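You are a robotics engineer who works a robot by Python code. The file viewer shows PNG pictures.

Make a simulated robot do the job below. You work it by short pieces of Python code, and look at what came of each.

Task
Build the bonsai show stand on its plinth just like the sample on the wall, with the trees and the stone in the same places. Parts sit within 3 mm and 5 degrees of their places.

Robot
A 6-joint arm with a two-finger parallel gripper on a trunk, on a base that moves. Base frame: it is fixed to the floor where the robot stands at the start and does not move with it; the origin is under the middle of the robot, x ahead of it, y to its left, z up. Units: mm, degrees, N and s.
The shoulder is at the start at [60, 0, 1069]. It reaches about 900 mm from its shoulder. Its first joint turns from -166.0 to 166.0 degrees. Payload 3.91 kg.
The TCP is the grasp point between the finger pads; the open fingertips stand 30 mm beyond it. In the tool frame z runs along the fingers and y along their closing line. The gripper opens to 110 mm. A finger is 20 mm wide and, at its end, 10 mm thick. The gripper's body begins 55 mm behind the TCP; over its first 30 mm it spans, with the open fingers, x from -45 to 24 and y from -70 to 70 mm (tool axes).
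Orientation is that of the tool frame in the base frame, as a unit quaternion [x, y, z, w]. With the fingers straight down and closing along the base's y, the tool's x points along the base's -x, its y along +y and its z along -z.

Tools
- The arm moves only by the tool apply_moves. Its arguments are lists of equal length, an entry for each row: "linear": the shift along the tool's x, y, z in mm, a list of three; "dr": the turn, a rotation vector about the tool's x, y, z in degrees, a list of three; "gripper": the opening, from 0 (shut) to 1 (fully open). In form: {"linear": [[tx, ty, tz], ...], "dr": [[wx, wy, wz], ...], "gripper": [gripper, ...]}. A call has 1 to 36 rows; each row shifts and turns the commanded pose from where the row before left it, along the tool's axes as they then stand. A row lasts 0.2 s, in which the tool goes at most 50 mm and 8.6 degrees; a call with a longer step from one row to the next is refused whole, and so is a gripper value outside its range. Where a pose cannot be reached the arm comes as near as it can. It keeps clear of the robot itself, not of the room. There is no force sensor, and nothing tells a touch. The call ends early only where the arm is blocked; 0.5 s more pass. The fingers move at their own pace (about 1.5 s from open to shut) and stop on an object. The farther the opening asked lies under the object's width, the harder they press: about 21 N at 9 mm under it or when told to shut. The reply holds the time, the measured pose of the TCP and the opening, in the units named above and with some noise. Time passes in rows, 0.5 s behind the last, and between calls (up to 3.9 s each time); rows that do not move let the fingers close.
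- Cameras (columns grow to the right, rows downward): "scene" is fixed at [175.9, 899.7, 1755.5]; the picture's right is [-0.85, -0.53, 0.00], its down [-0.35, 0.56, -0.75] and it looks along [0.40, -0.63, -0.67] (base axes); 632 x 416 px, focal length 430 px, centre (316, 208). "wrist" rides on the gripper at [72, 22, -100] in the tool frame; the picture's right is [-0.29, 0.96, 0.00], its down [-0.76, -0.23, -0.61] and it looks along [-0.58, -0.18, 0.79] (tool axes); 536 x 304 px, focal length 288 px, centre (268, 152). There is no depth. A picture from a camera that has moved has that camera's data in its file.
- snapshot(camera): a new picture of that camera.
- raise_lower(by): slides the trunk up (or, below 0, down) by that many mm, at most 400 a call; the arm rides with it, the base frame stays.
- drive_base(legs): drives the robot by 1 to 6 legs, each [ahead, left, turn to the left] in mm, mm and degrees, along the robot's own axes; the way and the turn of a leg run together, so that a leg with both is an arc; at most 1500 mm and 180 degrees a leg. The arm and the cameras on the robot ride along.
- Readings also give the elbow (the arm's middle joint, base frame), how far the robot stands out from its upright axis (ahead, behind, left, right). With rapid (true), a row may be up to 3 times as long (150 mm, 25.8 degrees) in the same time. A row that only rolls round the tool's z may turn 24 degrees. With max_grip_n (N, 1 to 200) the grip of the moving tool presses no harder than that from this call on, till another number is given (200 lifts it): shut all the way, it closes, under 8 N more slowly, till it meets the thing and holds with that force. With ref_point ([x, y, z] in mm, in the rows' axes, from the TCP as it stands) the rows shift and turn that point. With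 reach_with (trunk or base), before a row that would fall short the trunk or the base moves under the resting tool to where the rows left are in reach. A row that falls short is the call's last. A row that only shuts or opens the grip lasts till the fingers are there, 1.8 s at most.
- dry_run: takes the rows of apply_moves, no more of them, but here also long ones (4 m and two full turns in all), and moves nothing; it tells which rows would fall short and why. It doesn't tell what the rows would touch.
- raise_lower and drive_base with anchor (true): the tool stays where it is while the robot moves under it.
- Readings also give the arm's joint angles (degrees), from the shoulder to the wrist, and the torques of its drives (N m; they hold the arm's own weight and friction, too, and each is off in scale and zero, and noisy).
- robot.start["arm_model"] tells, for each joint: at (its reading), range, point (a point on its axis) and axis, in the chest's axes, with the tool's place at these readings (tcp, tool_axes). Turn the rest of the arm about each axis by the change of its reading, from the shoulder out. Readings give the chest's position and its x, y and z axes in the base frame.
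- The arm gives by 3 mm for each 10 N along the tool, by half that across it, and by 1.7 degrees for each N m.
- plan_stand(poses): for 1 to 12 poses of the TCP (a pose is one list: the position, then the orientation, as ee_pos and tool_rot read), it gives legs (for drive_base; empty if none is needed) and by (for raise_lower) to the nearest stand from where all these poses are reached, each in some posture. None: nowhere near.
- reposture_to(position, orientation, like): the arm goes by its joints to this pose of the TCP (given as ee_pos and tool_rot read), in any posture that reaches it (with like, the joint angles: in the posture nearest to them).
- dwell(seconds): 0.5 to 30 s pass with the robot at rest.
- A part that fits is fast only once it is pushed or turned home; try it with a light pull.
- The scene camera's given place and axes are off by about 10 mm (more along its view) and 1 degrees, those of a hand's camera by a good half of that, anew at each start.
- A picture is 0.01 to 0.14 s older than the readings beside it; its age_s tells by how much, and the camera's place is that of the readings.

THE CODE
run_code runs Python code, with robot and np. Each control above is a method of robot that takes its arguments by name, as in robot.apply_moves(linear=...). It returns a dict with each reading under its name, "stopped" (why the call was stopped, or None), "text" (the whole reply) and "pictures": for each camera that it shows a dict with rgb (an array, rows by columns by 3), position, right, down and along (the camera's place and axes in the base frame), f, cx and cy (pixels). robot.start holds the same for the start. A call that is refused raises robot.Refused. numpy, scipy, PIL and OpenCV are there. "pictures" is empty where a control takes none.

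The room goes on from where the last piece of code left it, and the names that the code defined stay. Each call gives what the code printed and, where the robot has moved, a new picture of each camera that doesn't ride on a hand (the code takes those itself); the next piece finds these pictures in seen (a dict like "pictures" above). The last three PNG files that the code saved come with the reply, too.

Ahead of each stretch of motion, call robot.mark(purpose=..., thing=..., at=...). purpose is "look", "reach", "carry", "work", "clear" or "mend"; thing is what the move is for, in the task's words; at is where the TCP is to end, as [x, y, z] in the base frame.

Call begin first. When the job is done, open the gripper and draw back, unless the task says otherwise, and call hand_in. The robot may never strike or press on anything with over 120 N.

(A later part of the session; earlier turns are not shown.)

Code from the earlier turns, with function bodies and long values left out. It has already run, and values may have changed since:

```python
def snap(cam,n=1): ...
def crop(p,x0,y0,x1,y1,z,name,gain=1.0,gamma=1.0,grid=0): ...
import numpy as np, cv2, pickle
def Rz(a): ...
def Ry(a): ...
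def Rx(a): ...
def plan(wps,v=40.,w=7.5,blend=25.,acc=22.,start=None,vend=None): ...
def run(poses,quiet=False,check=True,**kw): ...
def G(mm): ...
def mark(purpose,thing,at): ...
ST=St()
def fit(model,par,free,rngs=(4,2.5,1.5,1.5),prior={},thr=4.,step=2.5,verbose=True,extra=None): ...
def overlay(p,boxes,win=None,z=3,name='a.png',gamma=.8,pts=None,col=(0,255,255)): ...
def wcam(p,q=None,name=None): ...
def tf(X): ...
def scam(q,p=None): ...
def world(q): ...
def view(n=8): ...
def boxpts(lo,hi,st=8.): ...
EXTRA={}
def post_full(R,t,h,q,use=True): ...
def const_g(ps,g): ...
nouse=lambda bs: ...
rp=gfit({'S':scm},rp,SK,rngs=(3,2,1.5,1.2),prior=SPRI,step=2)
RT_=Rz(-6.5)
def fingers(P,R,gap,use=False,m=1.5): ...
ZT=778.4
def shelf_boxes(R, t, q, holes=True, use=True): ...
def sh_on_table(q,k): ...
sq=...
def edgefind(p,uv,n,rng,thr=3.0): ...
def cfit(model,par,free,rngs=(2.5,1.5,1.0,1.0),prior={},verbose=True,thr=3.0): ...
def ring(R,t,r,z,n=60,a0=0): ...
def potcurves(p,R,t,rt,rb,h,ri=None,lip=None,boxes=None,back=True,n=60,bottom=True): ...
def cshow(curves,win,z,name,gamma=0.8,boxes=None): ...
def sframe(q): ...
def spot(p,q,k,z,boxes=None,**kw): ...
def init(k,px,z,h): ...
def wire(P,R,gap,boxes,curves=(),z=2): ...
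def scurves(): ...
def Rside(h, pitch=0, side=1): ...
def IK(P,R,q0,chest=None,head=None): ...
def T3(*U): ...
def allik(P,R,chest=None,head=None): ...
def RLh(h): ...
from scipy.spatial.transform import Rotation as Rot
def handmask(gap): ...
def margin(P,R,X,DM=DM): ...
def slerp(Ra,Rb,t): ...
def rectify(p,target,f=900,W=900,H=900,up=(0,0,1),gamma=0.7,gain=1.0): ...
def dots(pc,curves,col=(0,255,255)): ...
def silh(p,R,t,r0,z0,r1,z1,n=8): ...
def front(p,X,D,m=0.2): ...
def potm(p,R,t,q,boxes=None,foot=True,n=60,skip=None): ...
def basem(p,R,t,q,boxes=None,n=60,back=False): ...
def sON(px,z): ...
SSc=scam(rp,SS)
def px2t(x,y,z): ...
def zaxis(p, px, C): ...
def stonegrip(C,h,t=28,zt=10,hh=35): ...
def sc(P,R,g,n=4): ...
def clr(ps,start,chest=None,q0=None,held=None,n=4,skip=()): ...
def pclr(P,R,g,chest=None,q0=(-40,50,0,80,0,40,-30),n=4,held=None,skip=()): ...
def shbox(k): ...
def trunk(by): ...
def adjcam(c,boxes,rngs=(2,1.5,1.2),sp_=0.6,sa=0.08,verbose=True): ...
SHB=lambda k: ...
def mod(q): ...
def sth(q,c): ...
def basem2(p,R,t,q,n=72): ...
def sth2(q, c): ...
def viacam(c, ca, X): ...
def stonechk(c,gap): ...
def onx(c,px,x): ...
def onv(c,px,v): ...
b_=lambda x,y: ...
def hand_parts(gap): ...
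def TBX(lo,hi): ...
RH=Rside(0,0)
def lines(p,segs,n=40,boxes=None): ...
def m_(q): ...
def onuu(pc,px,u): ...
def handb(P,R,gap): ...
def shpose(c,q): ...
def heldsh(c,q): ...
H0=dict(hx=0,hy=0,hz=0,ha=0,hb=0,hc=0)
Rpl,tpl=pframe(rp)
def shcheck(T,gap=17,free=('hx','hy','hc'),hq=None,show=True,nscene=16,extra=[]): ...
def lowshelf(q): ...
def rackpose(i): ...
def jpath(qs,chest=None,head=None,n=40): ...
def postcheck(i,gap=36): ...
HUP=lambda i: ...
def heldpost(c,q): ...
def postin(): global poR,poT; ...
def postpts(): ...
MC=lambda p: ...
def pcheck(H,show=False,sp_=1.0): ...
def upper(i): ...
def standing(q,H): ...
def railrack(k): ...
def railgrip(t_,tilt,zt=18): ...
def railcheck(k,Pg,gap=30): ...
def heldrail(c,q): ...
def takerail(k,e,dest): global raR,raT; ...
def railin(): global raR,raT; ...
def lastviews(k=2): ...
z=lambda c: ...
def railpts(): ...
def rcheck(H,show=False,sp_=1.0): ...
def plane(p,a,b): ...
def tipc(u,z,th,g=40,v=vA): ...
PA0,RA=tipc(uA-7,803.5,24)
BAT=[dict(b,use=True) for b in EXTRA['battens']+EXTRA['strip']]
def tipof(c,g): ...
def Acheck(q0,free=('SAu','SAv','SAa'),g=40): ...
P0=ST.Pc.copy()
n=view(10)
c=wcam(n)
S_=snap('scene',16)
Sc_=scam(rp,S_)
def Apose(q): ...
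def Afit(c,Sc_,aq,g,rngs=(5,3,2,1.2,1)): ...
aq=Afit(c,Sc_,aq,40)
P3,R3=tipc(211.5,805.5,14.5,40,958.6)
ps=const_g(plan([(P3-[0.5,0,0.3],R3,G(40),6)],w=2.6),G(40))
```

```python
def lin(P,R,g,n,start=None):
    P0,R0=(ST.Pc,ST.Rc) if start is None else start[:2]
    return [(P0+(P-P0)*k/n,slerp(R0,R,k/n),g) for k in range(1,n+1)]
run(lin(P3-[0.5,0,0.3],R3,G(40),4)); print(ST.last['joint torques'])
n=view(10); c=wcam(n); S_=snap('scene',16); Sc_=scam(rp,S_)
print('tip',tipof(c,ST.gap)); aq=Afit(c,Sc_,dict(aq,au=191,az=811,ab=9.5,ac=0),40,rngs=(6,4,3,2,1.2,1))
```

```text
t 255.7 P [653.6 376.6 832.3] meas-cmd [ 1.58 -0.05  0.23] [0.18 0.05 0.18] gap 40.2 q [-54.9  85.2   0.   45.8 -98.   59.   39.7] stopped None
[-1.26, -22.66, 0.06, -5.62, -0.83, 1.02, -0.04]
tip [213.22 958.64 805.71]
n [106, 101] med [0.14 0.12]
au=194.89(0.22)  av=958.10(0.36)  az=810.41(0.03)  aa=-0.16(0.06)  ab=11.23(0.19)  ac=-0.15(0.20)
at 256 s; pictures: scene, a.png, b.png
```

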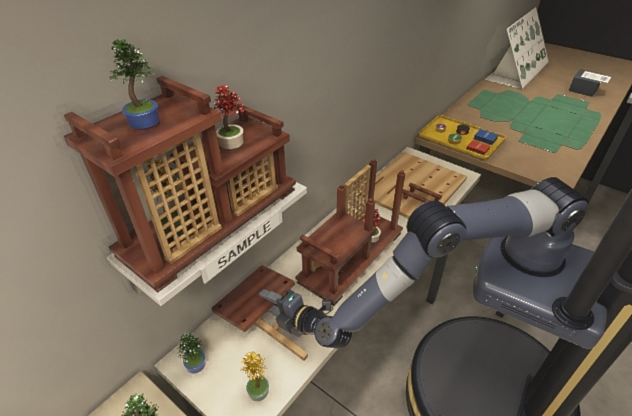

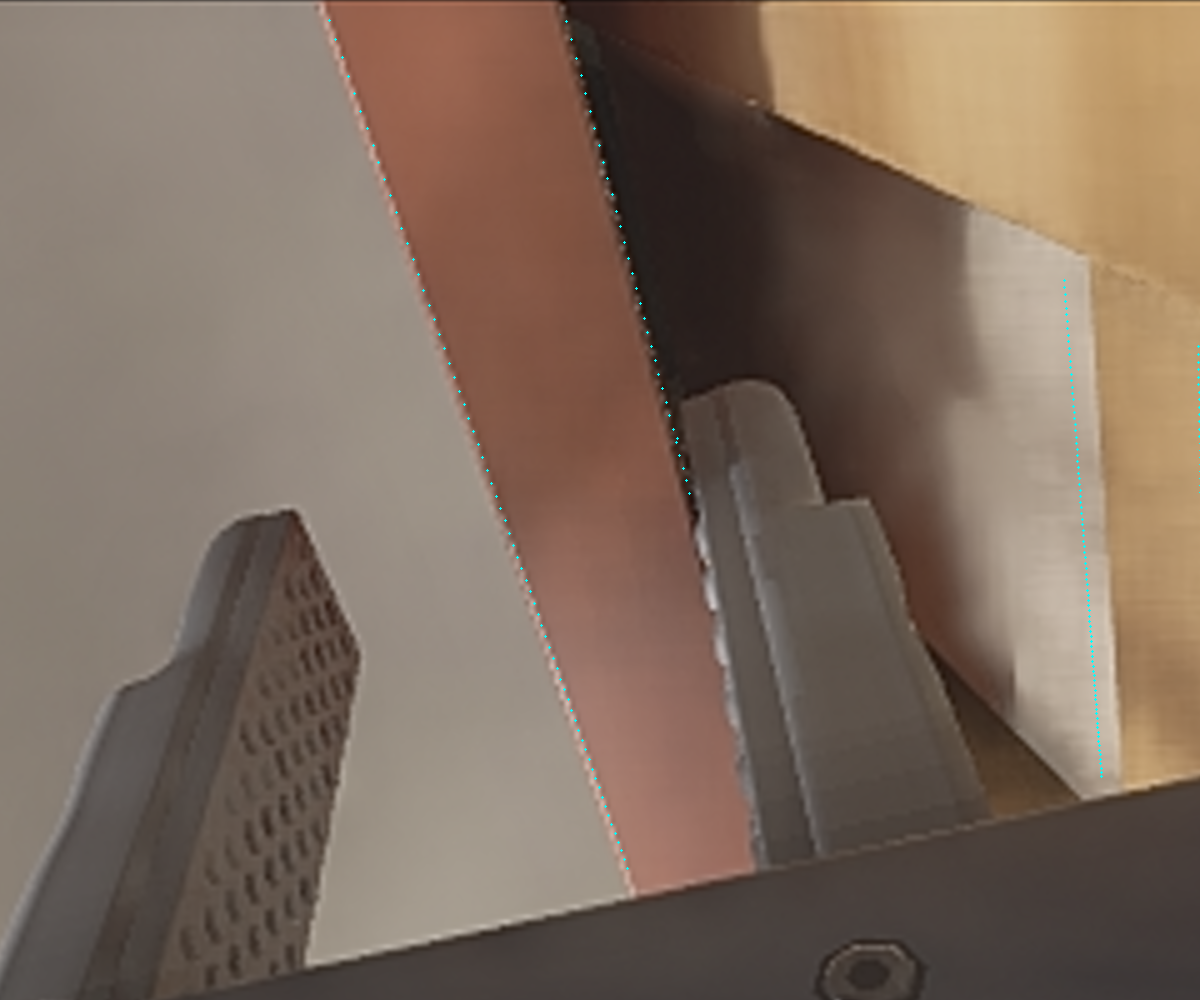

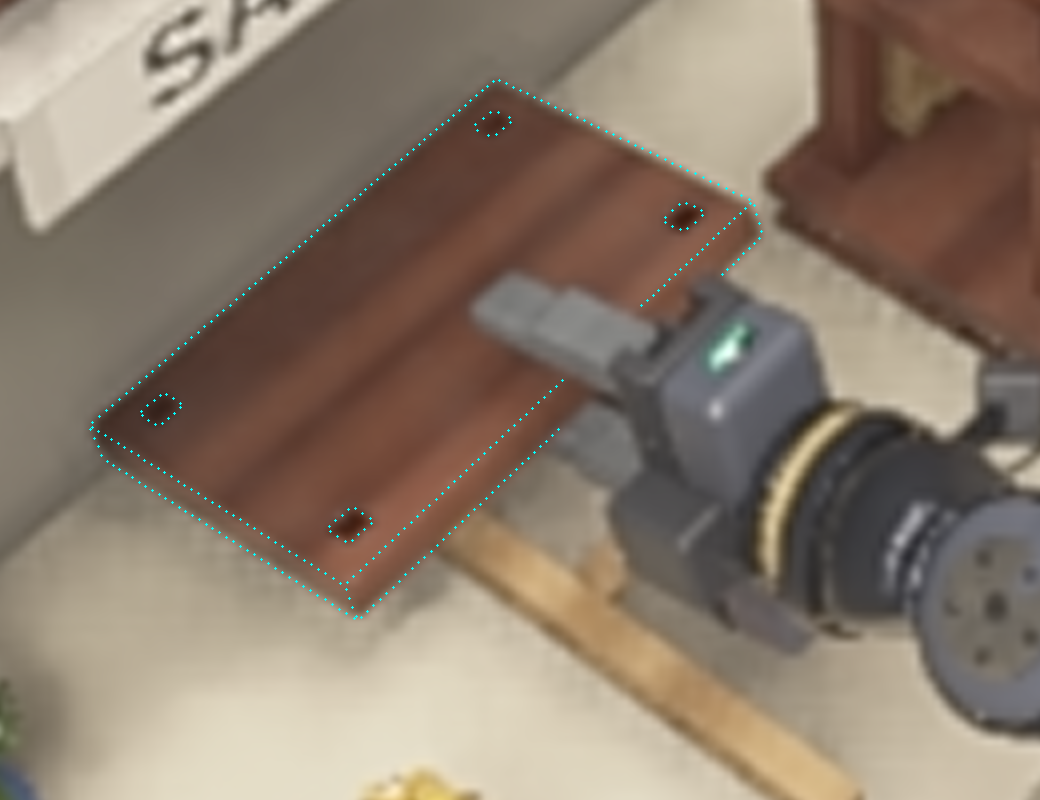

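```python
Pn=ST.Pc+[0,0,-3.5]
run([(Pn,ST.Rc,0),(Pn,ST.Rc,0),(Pn,ST.Rc,0)]); print(ST.last['joint torques'])
n=view(10); c=wcam(n); S_=snap('scene',16); Sc_=scam(rp,S_)
print('tip',tipof(c,ST.gap)); aq=Afit(c,Sc_,dict(aq,au=195,az=818,ab=14.5,ac=0),17,rngs=(4,3,2,1.2,1))
```

```text
t 256.3 P [653.  376.7 828.1] meas-cmd [ 0.98  0.05 -0.47] [0.04 0.23 0.37] gap 16.9 q [-54.9  85.7   0.   45.6 -97.9  58.8  39.8] stopped None
[0.83, -24.74, -0.12, -6.11, -1.05, 1.35, -0.14]
tip [216.08 958.69 812.6 ]
n [113, 134] med [0.21 0.18]
au=194.41(0.26)  av=958.38(0.35)  az=818.11(0.03)  aa=0.30(0.05)  ab=14.73(0.04)  ac=0.28(0.21)
at 256 s; pictures: scene, a.png, b.png
```

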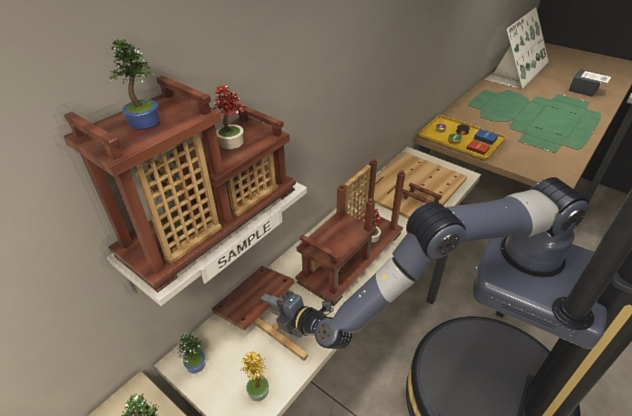

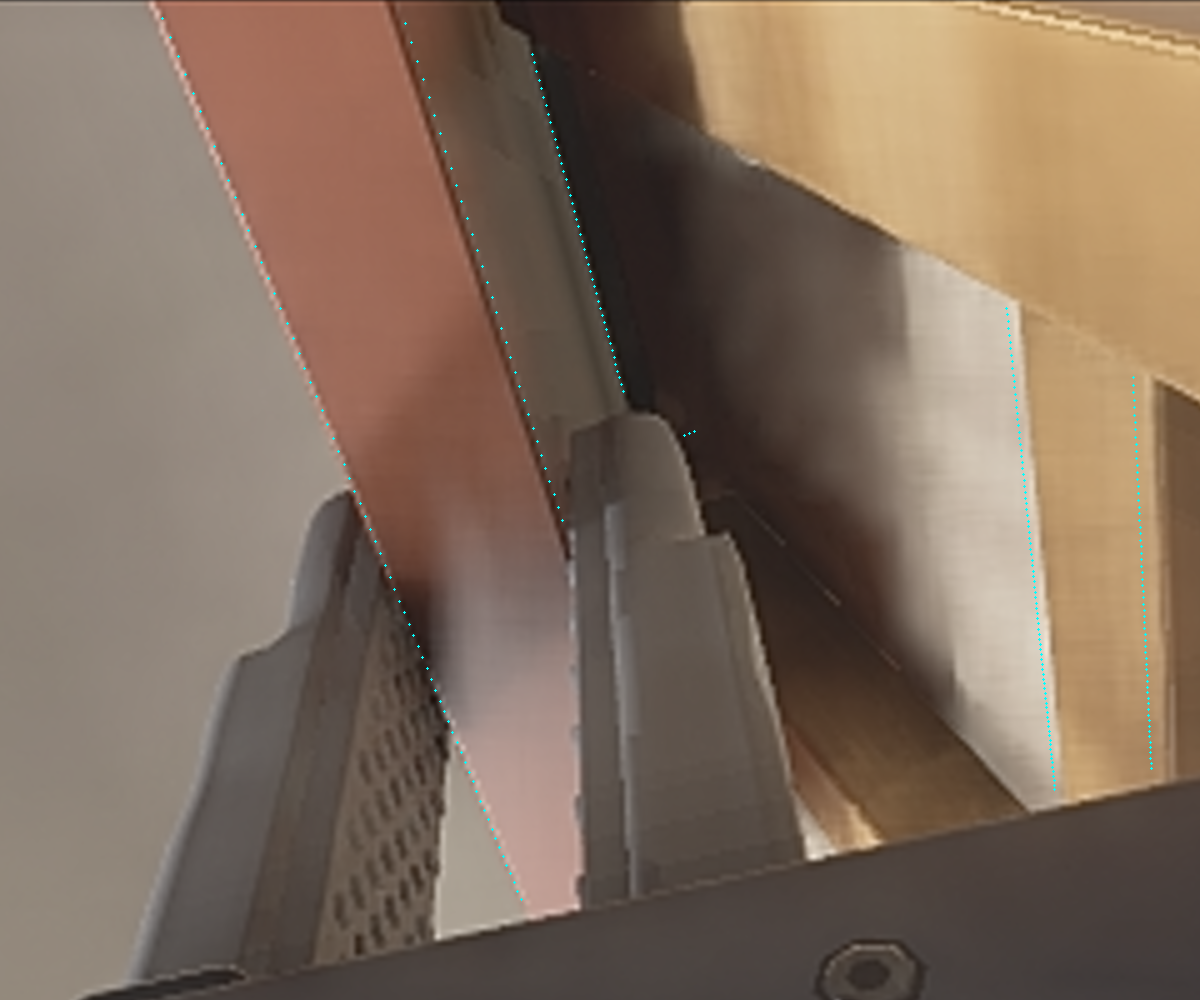

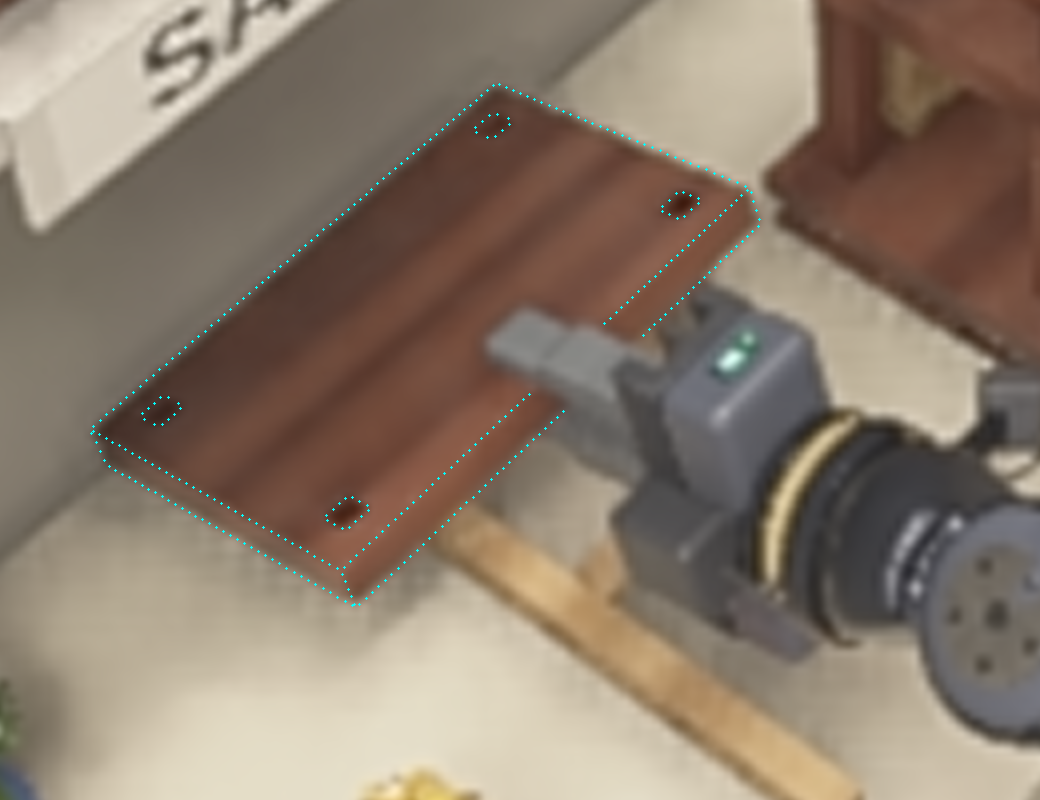

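```python
Ra_,ta_=Apose(aq); shR=c['R'].T@Ra_; shT=c['R'].T@(ta_-c['P']); print(shT,np.degrees(Rot.from_matrix(shR.T@(RH.T@RT_)).as_rotvec()))
shP=boxpts(np.array([-sq['sW'],-sq['sL'],0]),np.array([sq['sW'],sq['sL'],16.8]),6.0)@shR.T+shT
TTOP=tpl+Rpl@[0,-80,216.9]
mark('carry','top shelf board',TTOP-RH@shT)
P0=ST.Pc.copy()
wps=[(P0+RT_@[-12,0,14],ST.Rc,0,9),(T3(140,959,900),RH,0,30)]
ps=const_g(plan(wps,blend=8),0); print(len(ps),clr(ps,None,held=shP,n=6))
run(ps); assert 16<ST.gap<18
def shin(free=('hx','hy','hz','ha','hb','hc')):
    global shR,shT
    n=view(10); c=wcam(n); S_=snap('scene',24); Sc_=scam(rp,S_)
    hb=handb(c['P'],c['R'],17)
    Sa=adjcam(Sc_,world(rp)+nouse(shelf_boxes(*heldsh(c,H0),sq))+hb,rngs=(1.5,1.2,1),sp_=1.0,sa=0.03,verbose=False)
    q=fit(lambda q:[(Sa,shelf_boxes(*heldsh(c,q),sq)+hb),(c,shelf_boxes(*heldsh(c,q),sq)+fingers(c['P'],c['R'],17))],dict(H0),list(free),rngs=(2,1.5,1.2,1))
    overlay(Sa,shelf_boxes(*heldsh(c,q),sq)+hb,(200,235,330,335),8,'b.png'); overlay(c,shelf_boxes(*heldsh(c,q),sq)+fingers(c['P'],c['R'],17),(160,0,400,200),4,'a.png')
    R,t=heldsh(c,q); shR=c['R'].T@R; shT=c['R'].T@(t-c['P']); print(shT,np.degrees(Rot.from_matrix(shR.T@(RH.T@RT_)).as_rotvec()))
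shin()
```

```text
[ 0.27  8.68 72.5 ] [-0.24 -0.06  0.05]
6 -3 row 0/6 (held, battens) | -2 row 0/6 (held, wall) | 8 row 0/6 (held, table) | 12 row 0/6 (body, battens) | 13 row 0/6 (body, table) | 23 row 0/6 (held, part@143,653,802) | q min [ -60.   81.   46. -107.   60.   40.    0.] max [-55.  85.  54. -97.  74.  47.   0.] maxstep [1. 1. 2. 4. 5. 3.]
t 258.0 P [607.3 381.5 902.8] meas-cmd [ 1.91 -0.8   2.8 ] [0.31 0.38 0.14] gap 16.9 q [ -59.6   80.     0.    54.7 -107.    73.2   47.4] stopped None
n [135, 134] med [0.2  0.21]
hx=-0.25(0.19)  hy=1.61(0.28)  hz=0.02(0.06)  ha=0.13(0.06)  hb=0.02(0.04)  hc=-0.26(0.16)
[-1.11  8.68 72.24] [-0.37 -0.08  0.31]
at 258 s; pictures: scene, b.png, a.png
```

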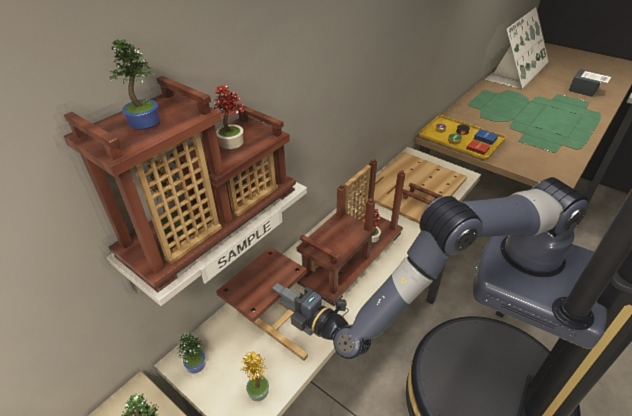

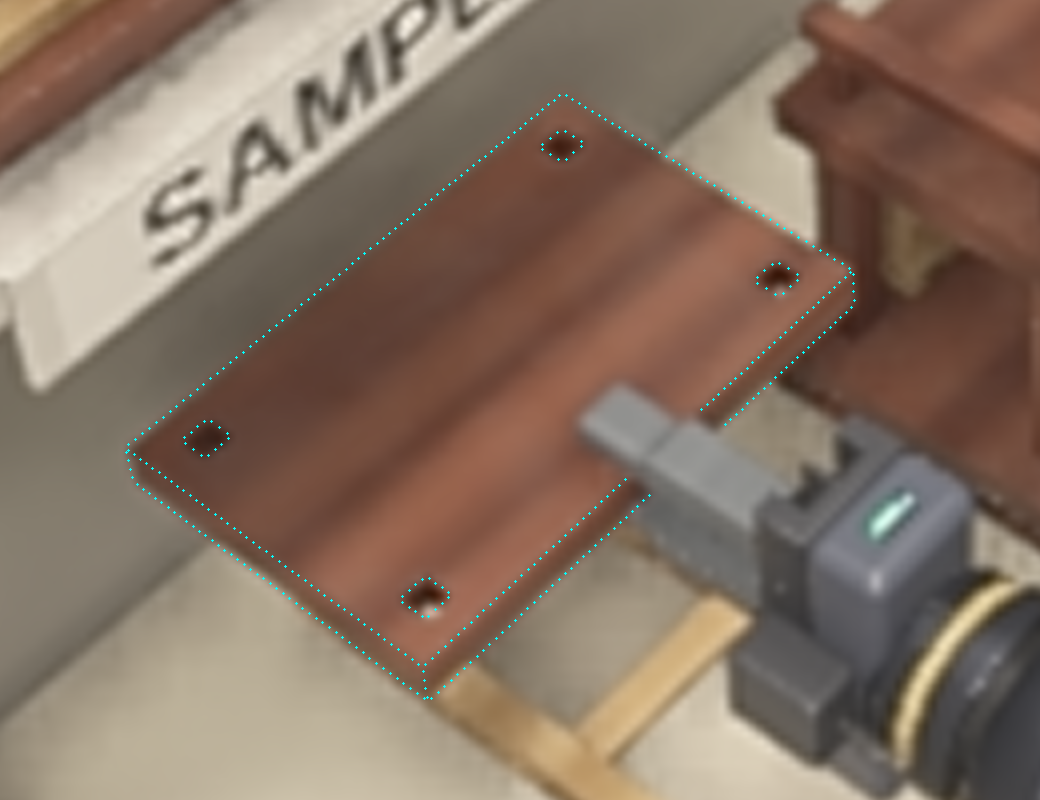

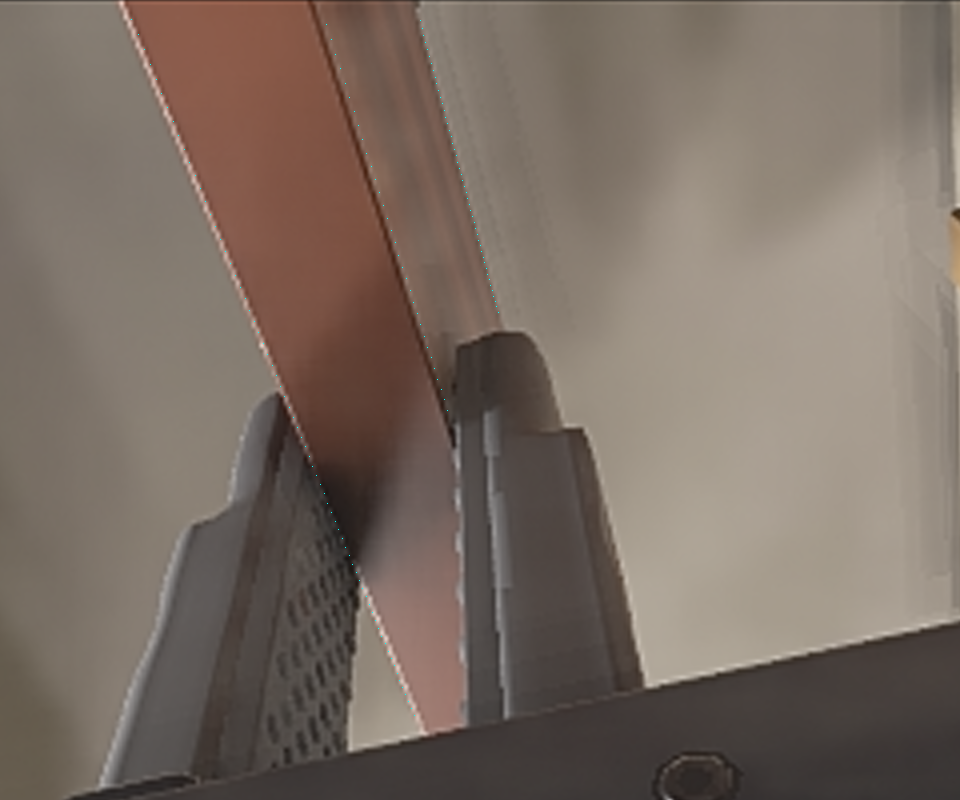

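```python
shR=(RH.T@RT_)@Rz(-0.15)@Rx(0.1); shT=np.array([-0.5,8.68,72.3])
shP=boxpts(np.array([-sq['sW'],-sq['sL'],0]),np.array([sq['sW'],sq['sL'],16.8]),6.0)@shR.T+shT
Rt=Rpl@shR.T; Pt=TTOP-Rt@shT; print(tf(Pt))
wps=[(T3(100,950,990),Rt,0,34),(T3(74,810,1068),Rt,0,36),(Pt+RT_@[0,24,33],Rt,0,34),(Pt+RT_@[-0.8,1.2,15.5],Rt,0,11)]
ps=const_g(plan(wps,blend=22,acc=14),0); print(len(ps),clr(ps,None,held=shP,n=8)); print(np.round([tf(p[0]) for p in ps]).tolist())
```

```text
[  71.44  572.81 1034.67]
19 12 row 18/19 (held, part@191,492,1027) | 12 row 18/19 (held, part@95,493,1027) | 12 row 18/19 (held, part@191,653,1027) | 12 row 18/19 (held, part@95,653,1027) | 16 row 18/19 (held, part@191,492,917) | 16 row 18/19 (held, part@95,493,917) | 16 row 18/19 (held, part@191,653,975) | 16 row 18/19 (held, part@95,653,975) | q min [ -63.   31.   56. -139.   74.   46.    0.] max [ -34.   79.  135. -105.   82.   83.    0.] maxstep [4. 5. 7. 5. 2. 4.]
[[137.0, 958.0, 908.0], [128.0, 956.0, 927.0], [115.0, 953.0, 956.0], [103.0, 948.0, 984.0], [95.0, 925.0, 1004.0], [90.0, 895.0, 1020.0], [84.0, 866.0, 1037.0], [79.0, 836.0, 1054.0], [75.0, 806.0, 1066.0], [74.0, 774.0, 1068.0], [73.0, 741.0, 1068.0], [73.0, 708.0, 1068.0], [72.0, 676.0, 1068.0], [72.0, 643.0, 1068.0], [72.0, 614.0, 1068.0], [71.0, 598.0, 1065.0], [71.0, 588.0, 1061.0], [71.0, 580.0, 1055.0], [71.0, 574.0, 1050.0]]
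at 258 s; pictures: none, as the robot has not moved
```

```python
mark('carry','top shelf board',Pt)
run(ps); assert 16<ST.gap<18
a,b,s=shcheck(TTOP)
c,ca,Sa,q1=shcheck.v
overlay(ca,world(rp)+shelf_boxes(*heldsh(c,H0),sq)+fingers(c['P'],c['R'],17),(150,0,536,220),3.4,'a.png')
overlay(Sa,world(rp)+shelf_boxes(*heldsh(c,q1),sq)+handb(c['P'],c['R'],17),(300,130,440,260),8,'b.png')
```

```text
t 262.2 P [ 496.     5.3 1049. ] meas-cmd [ 2.45 -2.14 -1.17] [ 0.1  -0.01 -0.05] gap 16.9 q [ -33.4   34.7    0.   135.2 -139.6   82.3   83.6] stopped None
n [437] med [0.21]
cx_=-1.74(0.34)  cy_=-2.29(0.28)  cz_=-1.72(0.26)  ca=0.08(0.04)  cb=0.02(0.06)  cc=0.12(0.07)
n [632] med [0.19]
cx_=-0.83(0.51)  cy_=1.26(0.50)  cz_=0.00(0.65)  ca=-0.01(0.02)  cb=-0.03(0.02)  cc=-0.01(0.02)
n [104] med [0.19]
hx=0.64(0.34)  hy=0.12(0.43)  hc=-0.06(0.29)
by reading [ 2.85 -0.61 14.58  0.15 -0.01 -0.  ] 
by hand cam [ 1.24 -2.72 12.87  0.23  0.02  0.11] 
by scene   [ 3.49 -0.54 14.58  0.15 -0.01 -0.07]
at 262 s; pictures: scene, a.png, b.png
```

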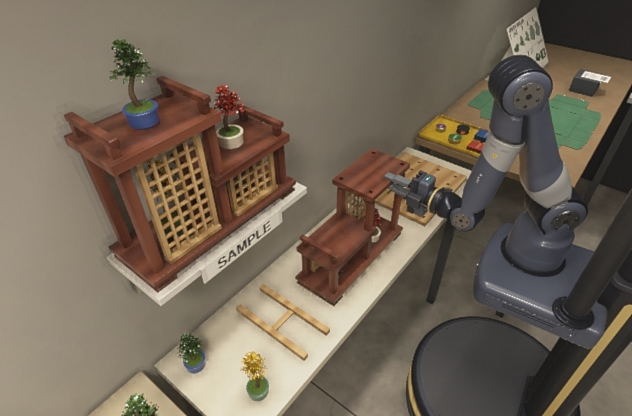

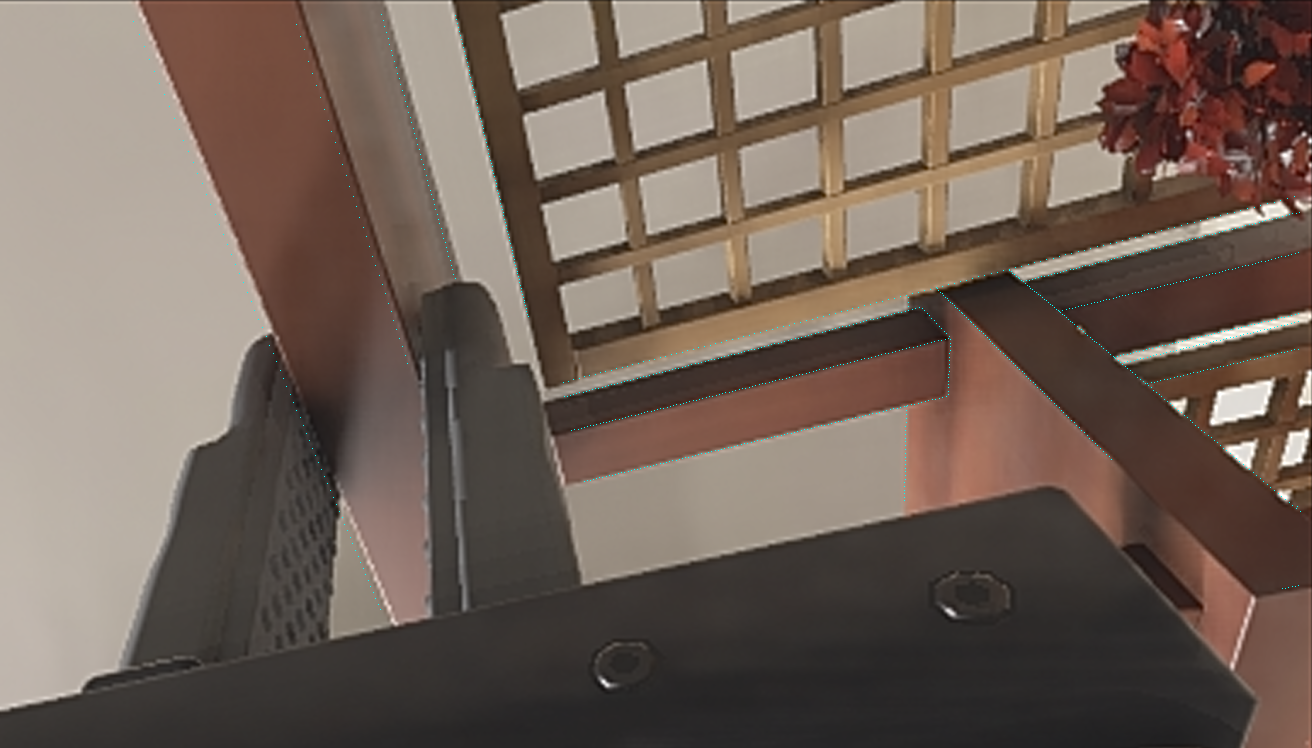

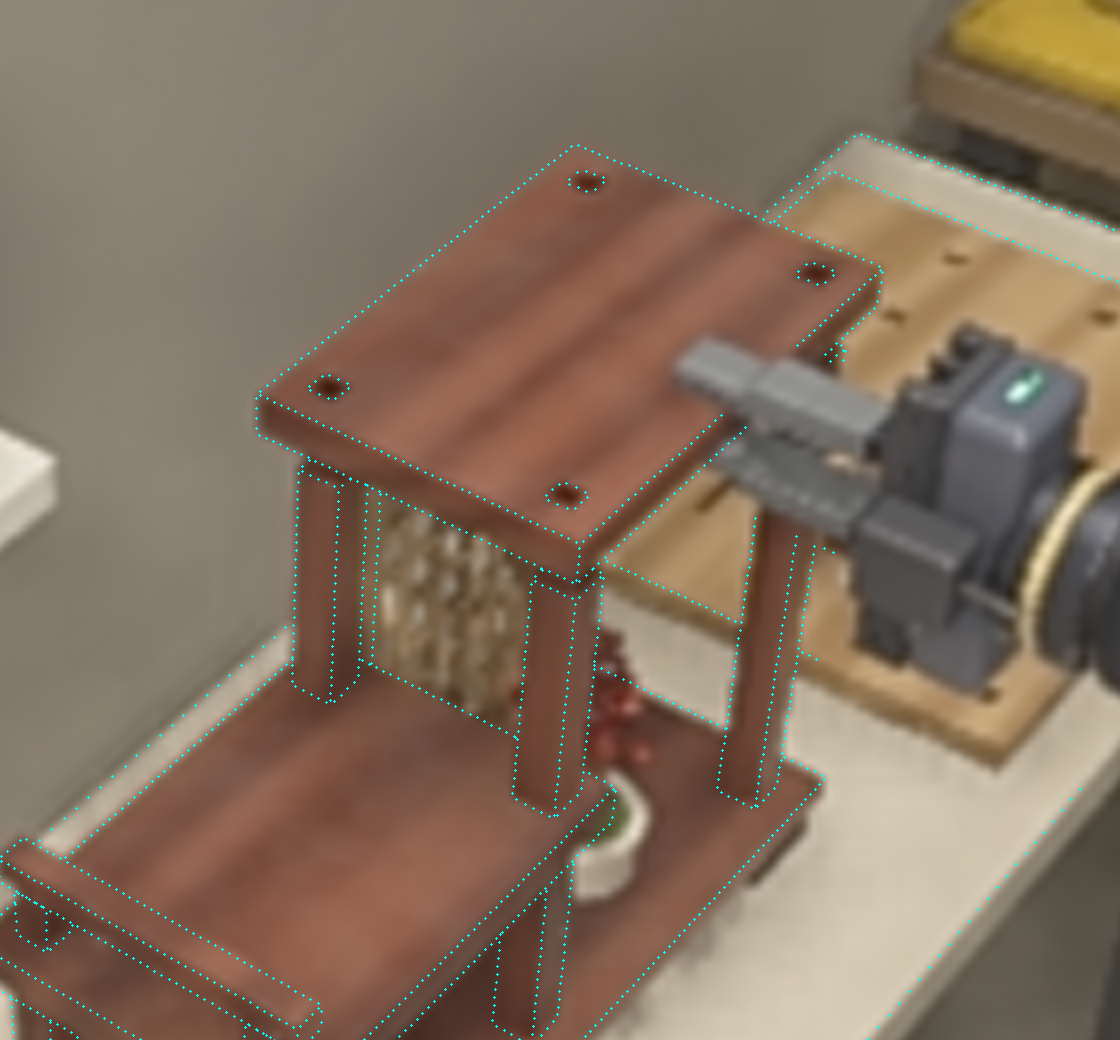

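```python
run([(ST.Pc+Rpl@[-2.0,0.7,-2.2],ST.Rc,0)])
RES=[shcheck(TTOP,show=False,nscene=24) for _ in range(3)]
print(np.round(np.mean(RES,0),2))
```

```text
t 262.6 P [ 493.9    4.4 1046.6] meas-cmd [ 2.25 -3.96 -1.37] [ 0.04 -0.07 -0.11] gap 16.9 q [ -33.8   35.     0.   135.4 -139.2   82.8   83.9] stopped None
by reading [ 0.08 -1.12 12.04  0.09 -0.03  0.02] 
by hand cam [-0.66 -2.53 11.44  0.2  -0.01  0.19] 
by scene   [ 2.03 -1.81 12.04  0.09 -0.03 -0.35]
by reading [ 0.08 -1.12 12.04  0.09 -0.03  0.02] 
by hand cam [-0.65 -2.53 11.44  0.2  -0.01  0.19] 
by scene   [ 2.02 -1.81 12.04  0.09 -0.03 -0.36]
by reading [ 0.08 -1.12 12.04  0.09 -0.03  0.02] 
by hand cam [-0.66 -2.53 11.44  0.2  -0.01  0.19] 
by scene   [ 2.04 -1.81 12.04  0.09 -0.03 -0.36]
[[ 0.08 -1.12 12.04  0.09 -0.03  0.02]
 [-0.66 -2.53 11.44  0.2  -0.01  0.19]
 [ 2.03 -1.81 12.04  0.09 -0.03 -0.36]]
at 263 s; pictures: scene
```

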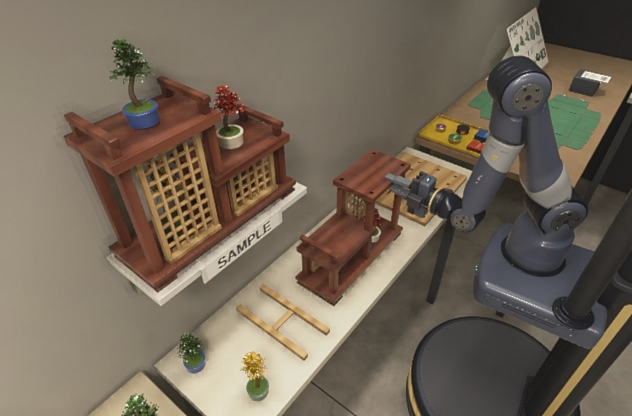

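```python
run([(ST.Pc+Rpl@[-0.3,1.5,-0.8],ST.Rc,0)])
a,b,s=shcheck(TTOP,show=False,nscene=20)
BIAS=np.array([[-0.3,0.4,0.9],[-1.1,-0.7,0.2],[1.1,0,0.9]])
e=np.mean(np.array([a[:3],b[:3],s[:3]])-BIAS,0); print(e)
```

```text
t 263.1 P [ 493.8    8.9 1046.9] meas-cmd [ 2.28 -0.99 -0.27] [ 0.04 -0.07 -0.11] gap 16.9 q [ -34.5   35.2    0.   135.2 -138.5   82.8   83.8] stopped None
by reading [-0.59  2.19 12.6   0.16 -0.13 -0.02] 
by hand cam [-1.72  0.3  10.97  0.23 -0.03  0.15] 
by scene   [ 0.61  2.48 12.6   0.16 -0.13 -0.04]
[-0.47  1.76 11.39]
at 263 s; pictures: scene
```

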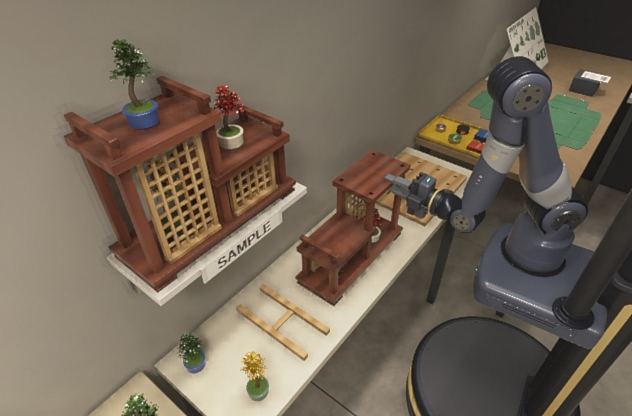

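```python
mark('work','top shelf board',Pt)
run(const_g(plan([(ST.Pc+Rpl@[0.2,-0.3,-12.2],ST.Rc,0,3.1)]),0))
a,b,s=shcheck(TTOP,show=False); print(ST.last['joint torques'])
c,ca,Sa,q1=shcheck.v
overlay(ca,world(rp)+shelf_boxes(Rpl,TTOP,sq)+fingers(c['P'],c['R'],17),(150,0,536,220),3.4,'a.png')
overlay(Sa,world(rp)+shelf_boxes(Rpl,TTOP,sq)+handb(c['P'],c['R'],17),(300,130,440,260),8,'b.png')
```

```text
t 264.3 P [ 492.6    9.  1039.1] meas-cmd [ 0.92 -0.57  4.13] [-0.76 -1.   -0.05] gap 17.3 q [ -34.6   38.5    0.   135.  -138.8   86.2   85. ] stopped None
by reading [-1.2   2.32  5.89 -0.67 -1.13  0.07] 
by hand cam [-2.01  0.33  4.69 -0.59 -1.04  0.2 ] 
by scene   [-0.26  3.6   5.89 -0.68 -1.12  1.07]
[-1.34, -5.68, -0.01, 1.3, 0.35, -1.65, 0.54]
at 264 s; pictures: scene, a.png, b.png
```

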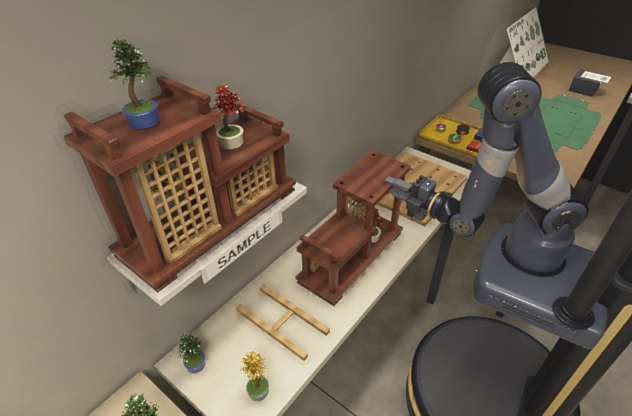

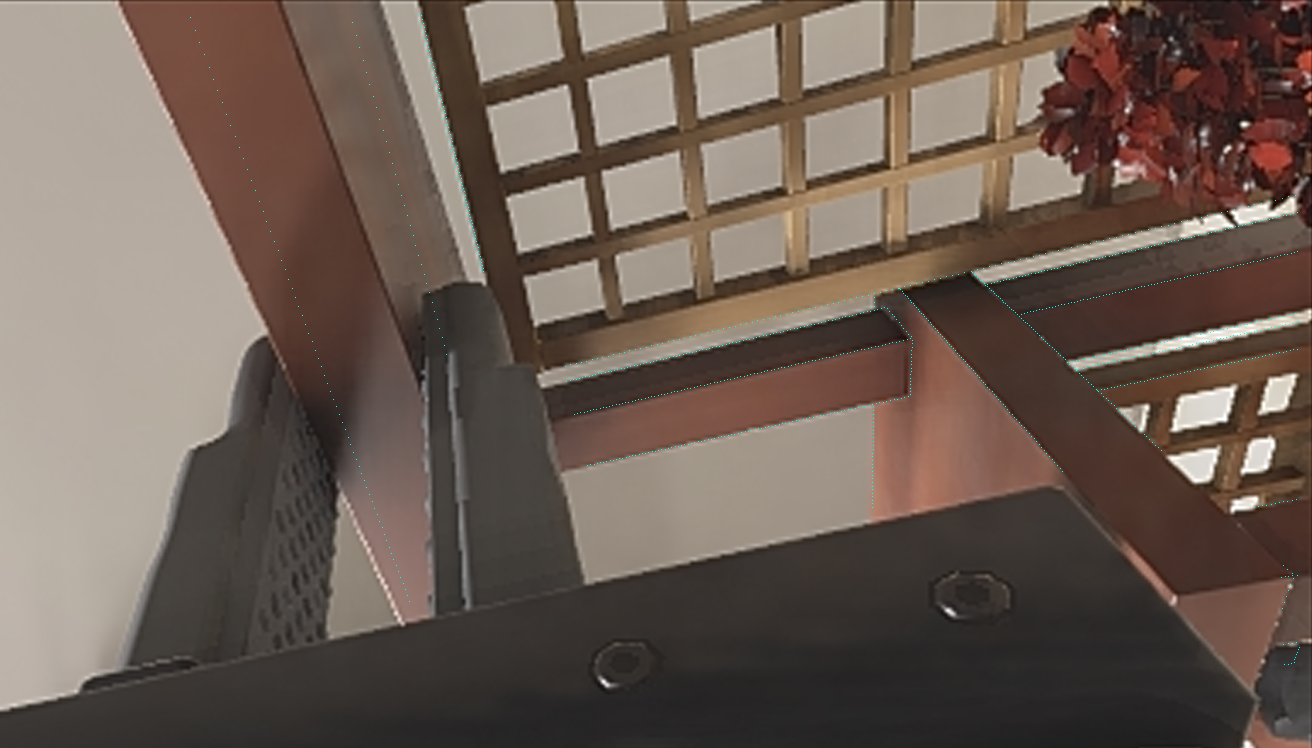

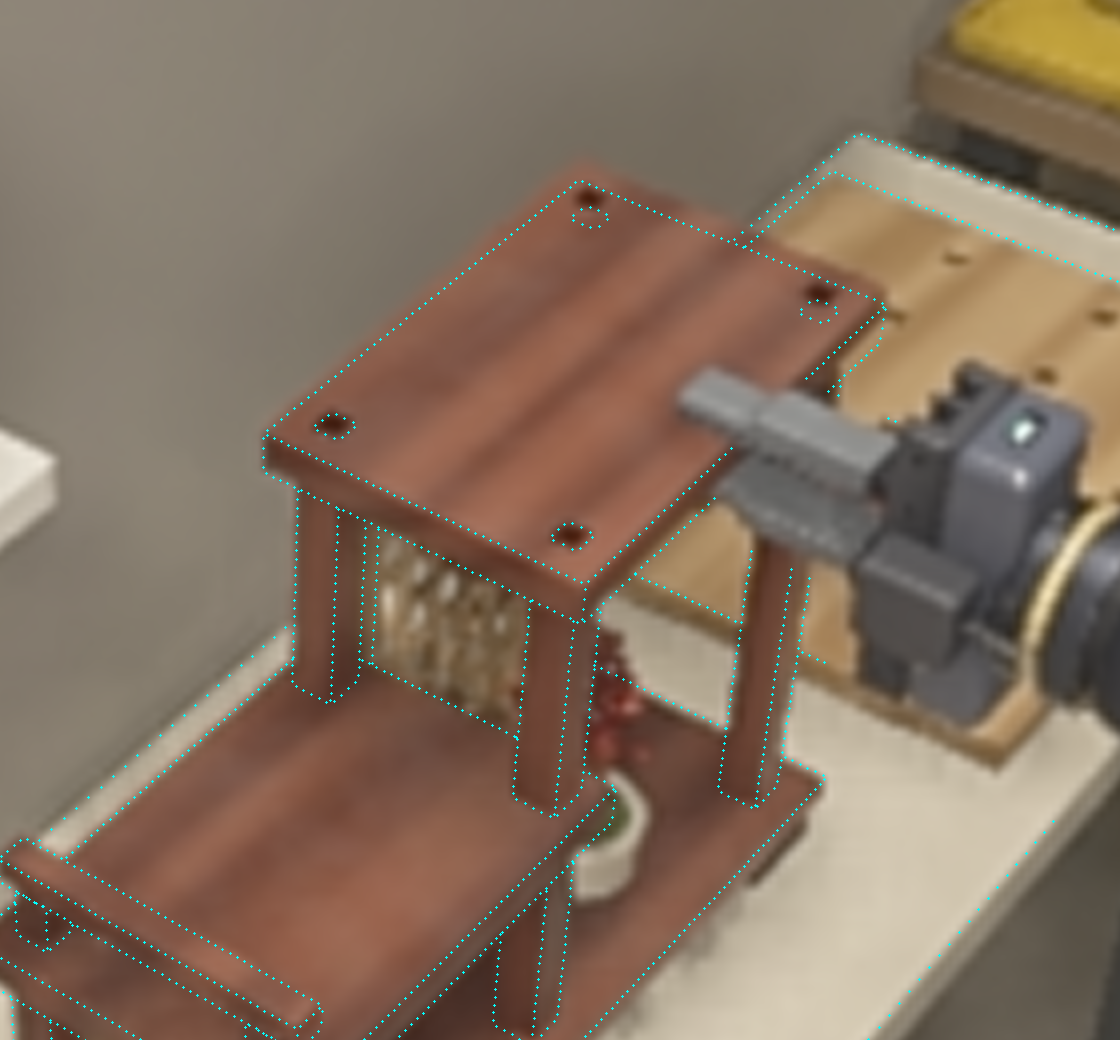

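```python
S_=snap('scene',40); Sn=scam(rp,S_)
def longpost(q,k,i): 
    R=Rpl@Ry(q[k+'b'])@Rx(q[k+'a']); return post_full(R,tpl+Rpl@[48*i+q[k+'x'],-160+q[k+'y'],0],216.7,rp)[:2]
print([np.round(tf(b['c'])).tolist() for b in world(rp)])
crop(Sn,360,140,430,250,11,'a.png',gamma=0.7)
crop(Sa,360,140,430,250,11,'b.png',gamma=0.7)
crop(SSc,360,140,430,250,11,'c.png',gamma=0.7)
```

```text
[[165.0, 229.0, 787.0], [161.0, 599.0, 766.0], [101.0, 273.0, 822.0], [53.0, 273.0, 806.0], [149.0, 273.0, 806.0], [101.0, 321.0, 822.0], [53.0, 321.0, 806.0], [149.0, 321.0, 806.0], [144.0, 653.0, 802.0], [96.0, 493.0, 809.0], [96.0, 653.0, 809.0], [96.0, 813.0, 809.0], [192.0, 493.0, 809.0], [192.0, 653.0, 809.0], [192.0, 813.0, 809.0], [192.0, 573.0, 809.0], [192.0, 733.0, 809.0], [192.0, 492.0, 917.0], [192.0, 492.0, 1028.0], [96.0, 493.0, 917.0], [96.0, 493.0, 1028.0], [192.0, 813.0, 859.0], [192.0, 813.0, 911.0], [192.0, 653.0, 859.0], [192.0, 653.0, 911.0], [96.0, 813.0, 859.0], [96.0, 813.0, 911.0], [96.0, 653.0, 859.0], [96.0, 653.0, 911.0], [192.0, 573.0, 813.0], [192.0, 573.0, 921.0], [192.0, 733.0, 813.0], [192.0, 733.0, 862.0], [144.0, 733.0, 917.0], [96.0, 653.0, 926.0], [96.0, 813.0, 926.0], [192.0, 653.0, 926.0], [192.0, 813.0, 926.0], [192.0, 653.0, 976.0], [192.0, 653.0, 1027.0], [96.0, 653.0, 976.0], [96.0, 653.0, 1027.0], [144.0, 813.0, 952.0], [96.0, 813.0, 936.0], [192.0, 813.0, 936.0]]
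at 264 s; pictures: a.png, b.png, c.png
```

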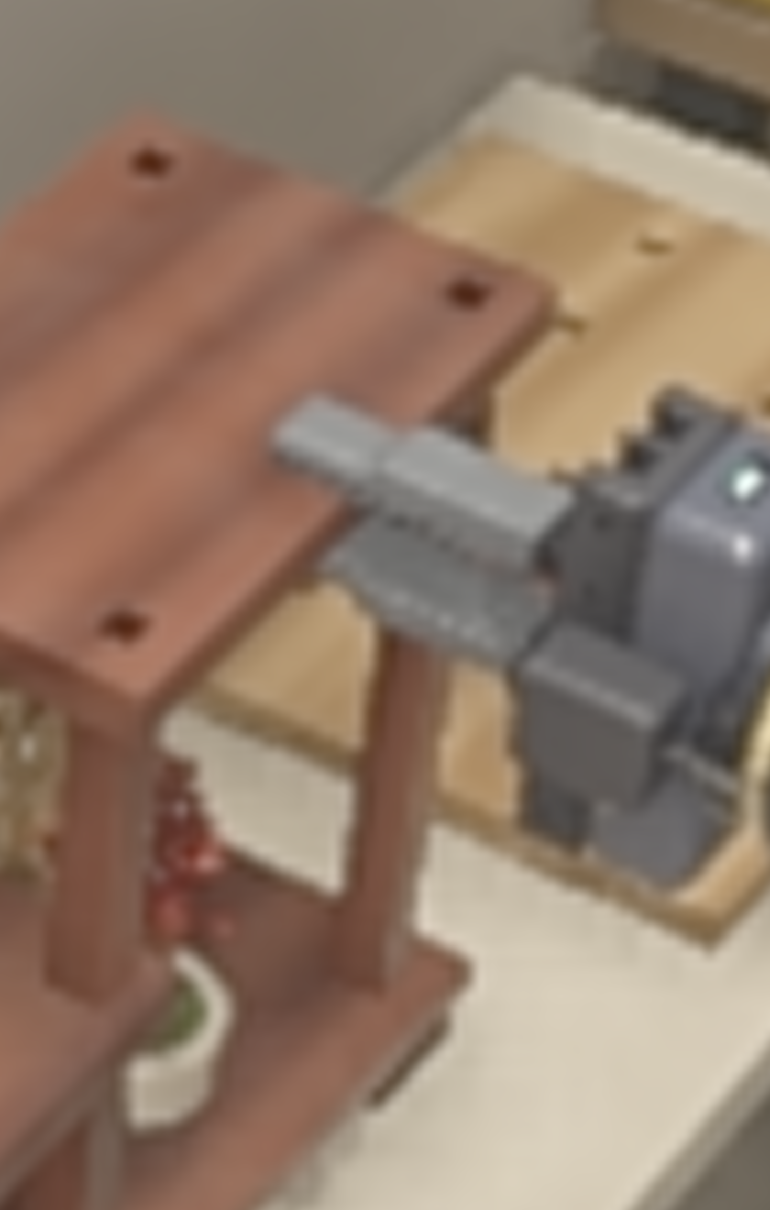

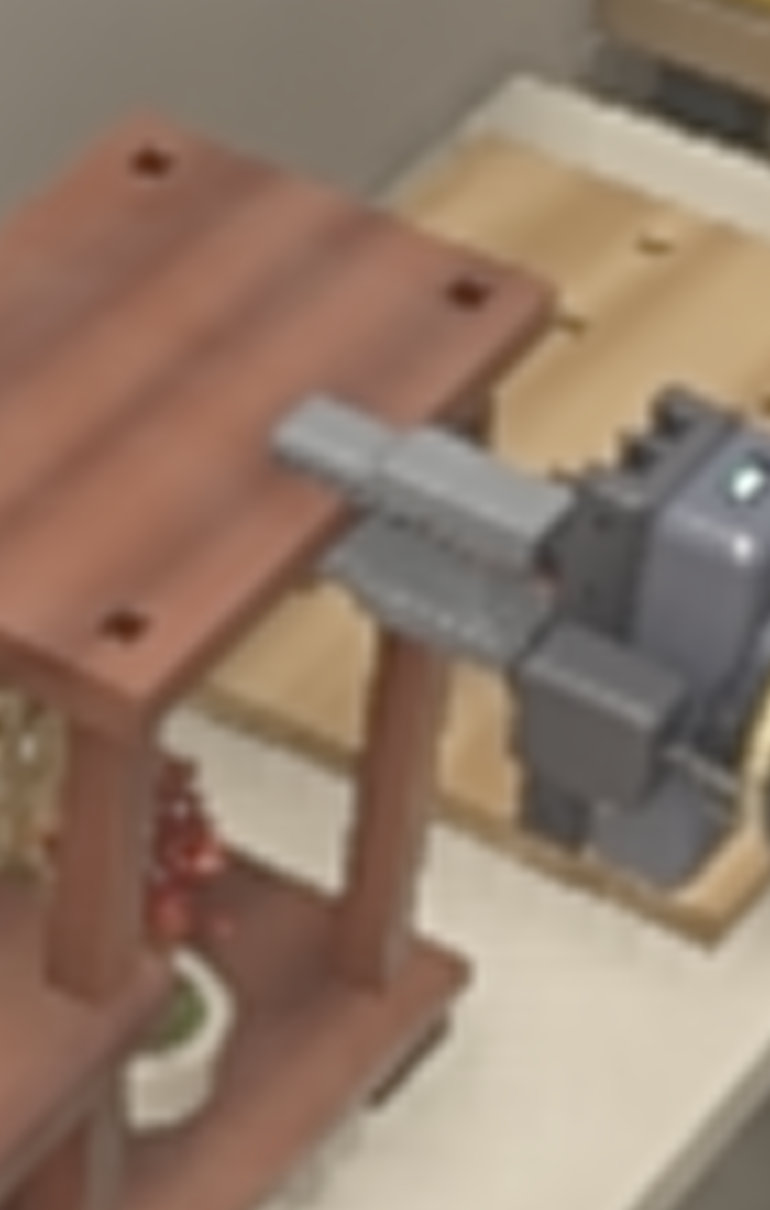

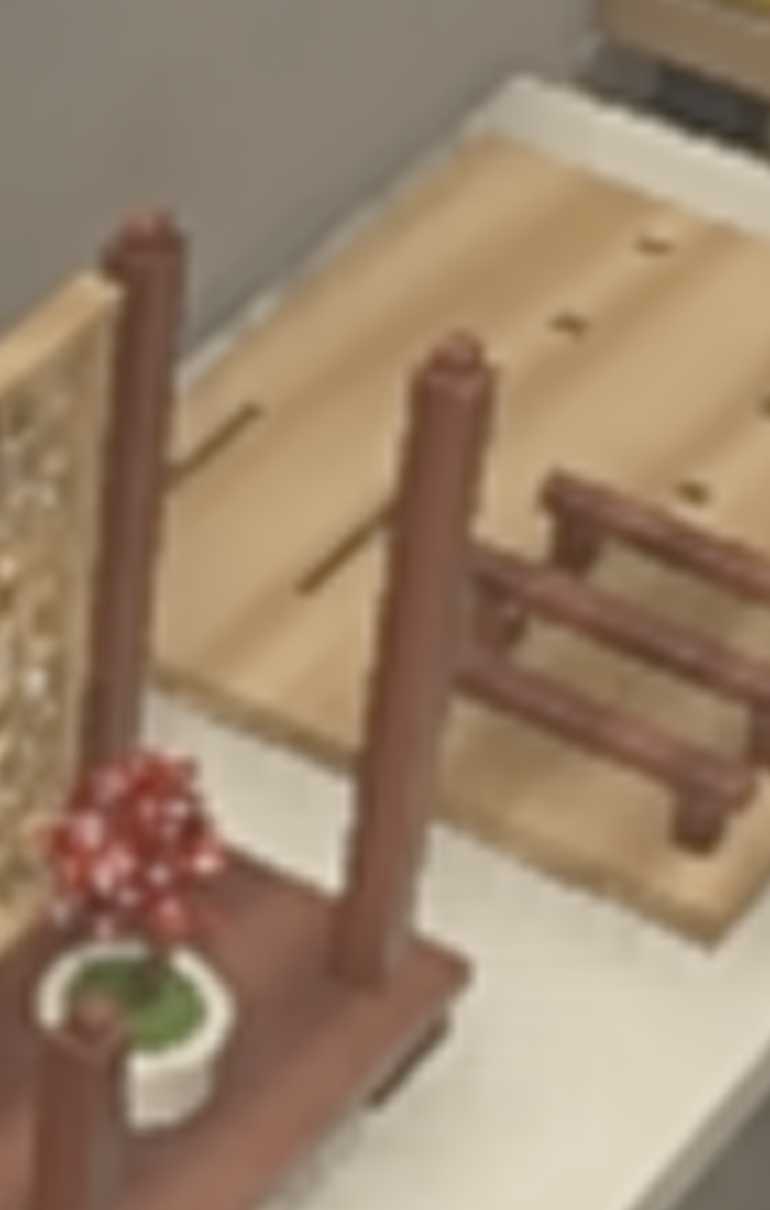

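```python
W=world(rp); LP=W[17:21]; Wn=W[:17]+W[21:]
hb=handb(c['P'],c['R'],17)
def toppose(q): 
    R=Rpl@Rz(q['hc'])@Ry(q['hb'])@Rx(q['ha']); return R,TTOP+Rpl@[q['hx'],q['hy'],q['hz']]
tq0=dict(H0,hz=4,ha=-2.8)
Sb=adjcam(Sn,W+nouse(shelf_boxes(*toppose(tq0),sq))+hb,rngs=(1.5,1.2,1),sp_=1.0,sa=0.03,verbose=False)
tq1=fit(lambda q:[(Sb,shelf_boxes(*toppose(q),sq)+hb+nouse(W)),(ca,shelf_boxes(*toppose(q),sq)+fingers(c['P'],c['R'],17)+nouse(W))],tq0,list(H0),rngs=(4,3,2,1.2,1))
R,t=toppose(tq1)
for i in(-1,1):
    for j in(-1,1): print('hole',i,j,np.round(Rpl.T@(t+R@[48*i,80*j,0]-TTOP)-[48*i,80*j,0],2))
# long posts in the earlier, free scene picture
Wold=W[:33]
So=adjcam(SSc,[b for k,b in enumerate(Wold) if k not in(17,18,19,20)]+nouse(LP),rngs=(1.5,1.2,1),sp_=1.0,sa=0.03,verbose=False)
lq=dict(Fx=0,Fy=0,Fa=0,Fb=0,Kx=0,Ky=0,Ka=0,Kb=0)
lq=fit(lambda q:[(So,longpost(q,'F',-1)+longpost(q,'K',1)+nouse([b for k,b in enumerate(Wold) if k not in(17,18,19,20)]))],lq,['Fx','Fy','Kx','Ky'],rngs=(1.5,1.2,1),prior={k:(0,0.7) for k in lq})
# and in the hand picture taken over the back hole
overlay(ca,W+shelf_boxes(R,t,sq)+fingers(c['P'],c['R'],17),(150,0,400,220),4,'a.png')
overlay(Sb,W+shelf_boxes(R,t,sq)+hb,(320,135,420,225),11,'b.png')
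```

```text
n [104, 142] med [0.17 0.11]
hx=0.47(0.23)  hy=0.53(0.38)  hz=5.00(0.06)  ha=-2.75(0.07)  hb=-0.82(0.04)  hc=-0.07(0.20)
hole -1 -1 [0.32 0.68 8.16]
hole -1 1 [0.63 0.49 0.47]
hole 1 -1 [0.31 0.56 9.53]
hole 1 1 [0.62 0.38 1.85]
n [108] med [0.19]
Fx=0.24(0.34)  Fy=0.04(0.61)  Kx=0.07(0.40)  Ky=0.14(0.61)
at 264 s; pictures: a.png, b.png
```

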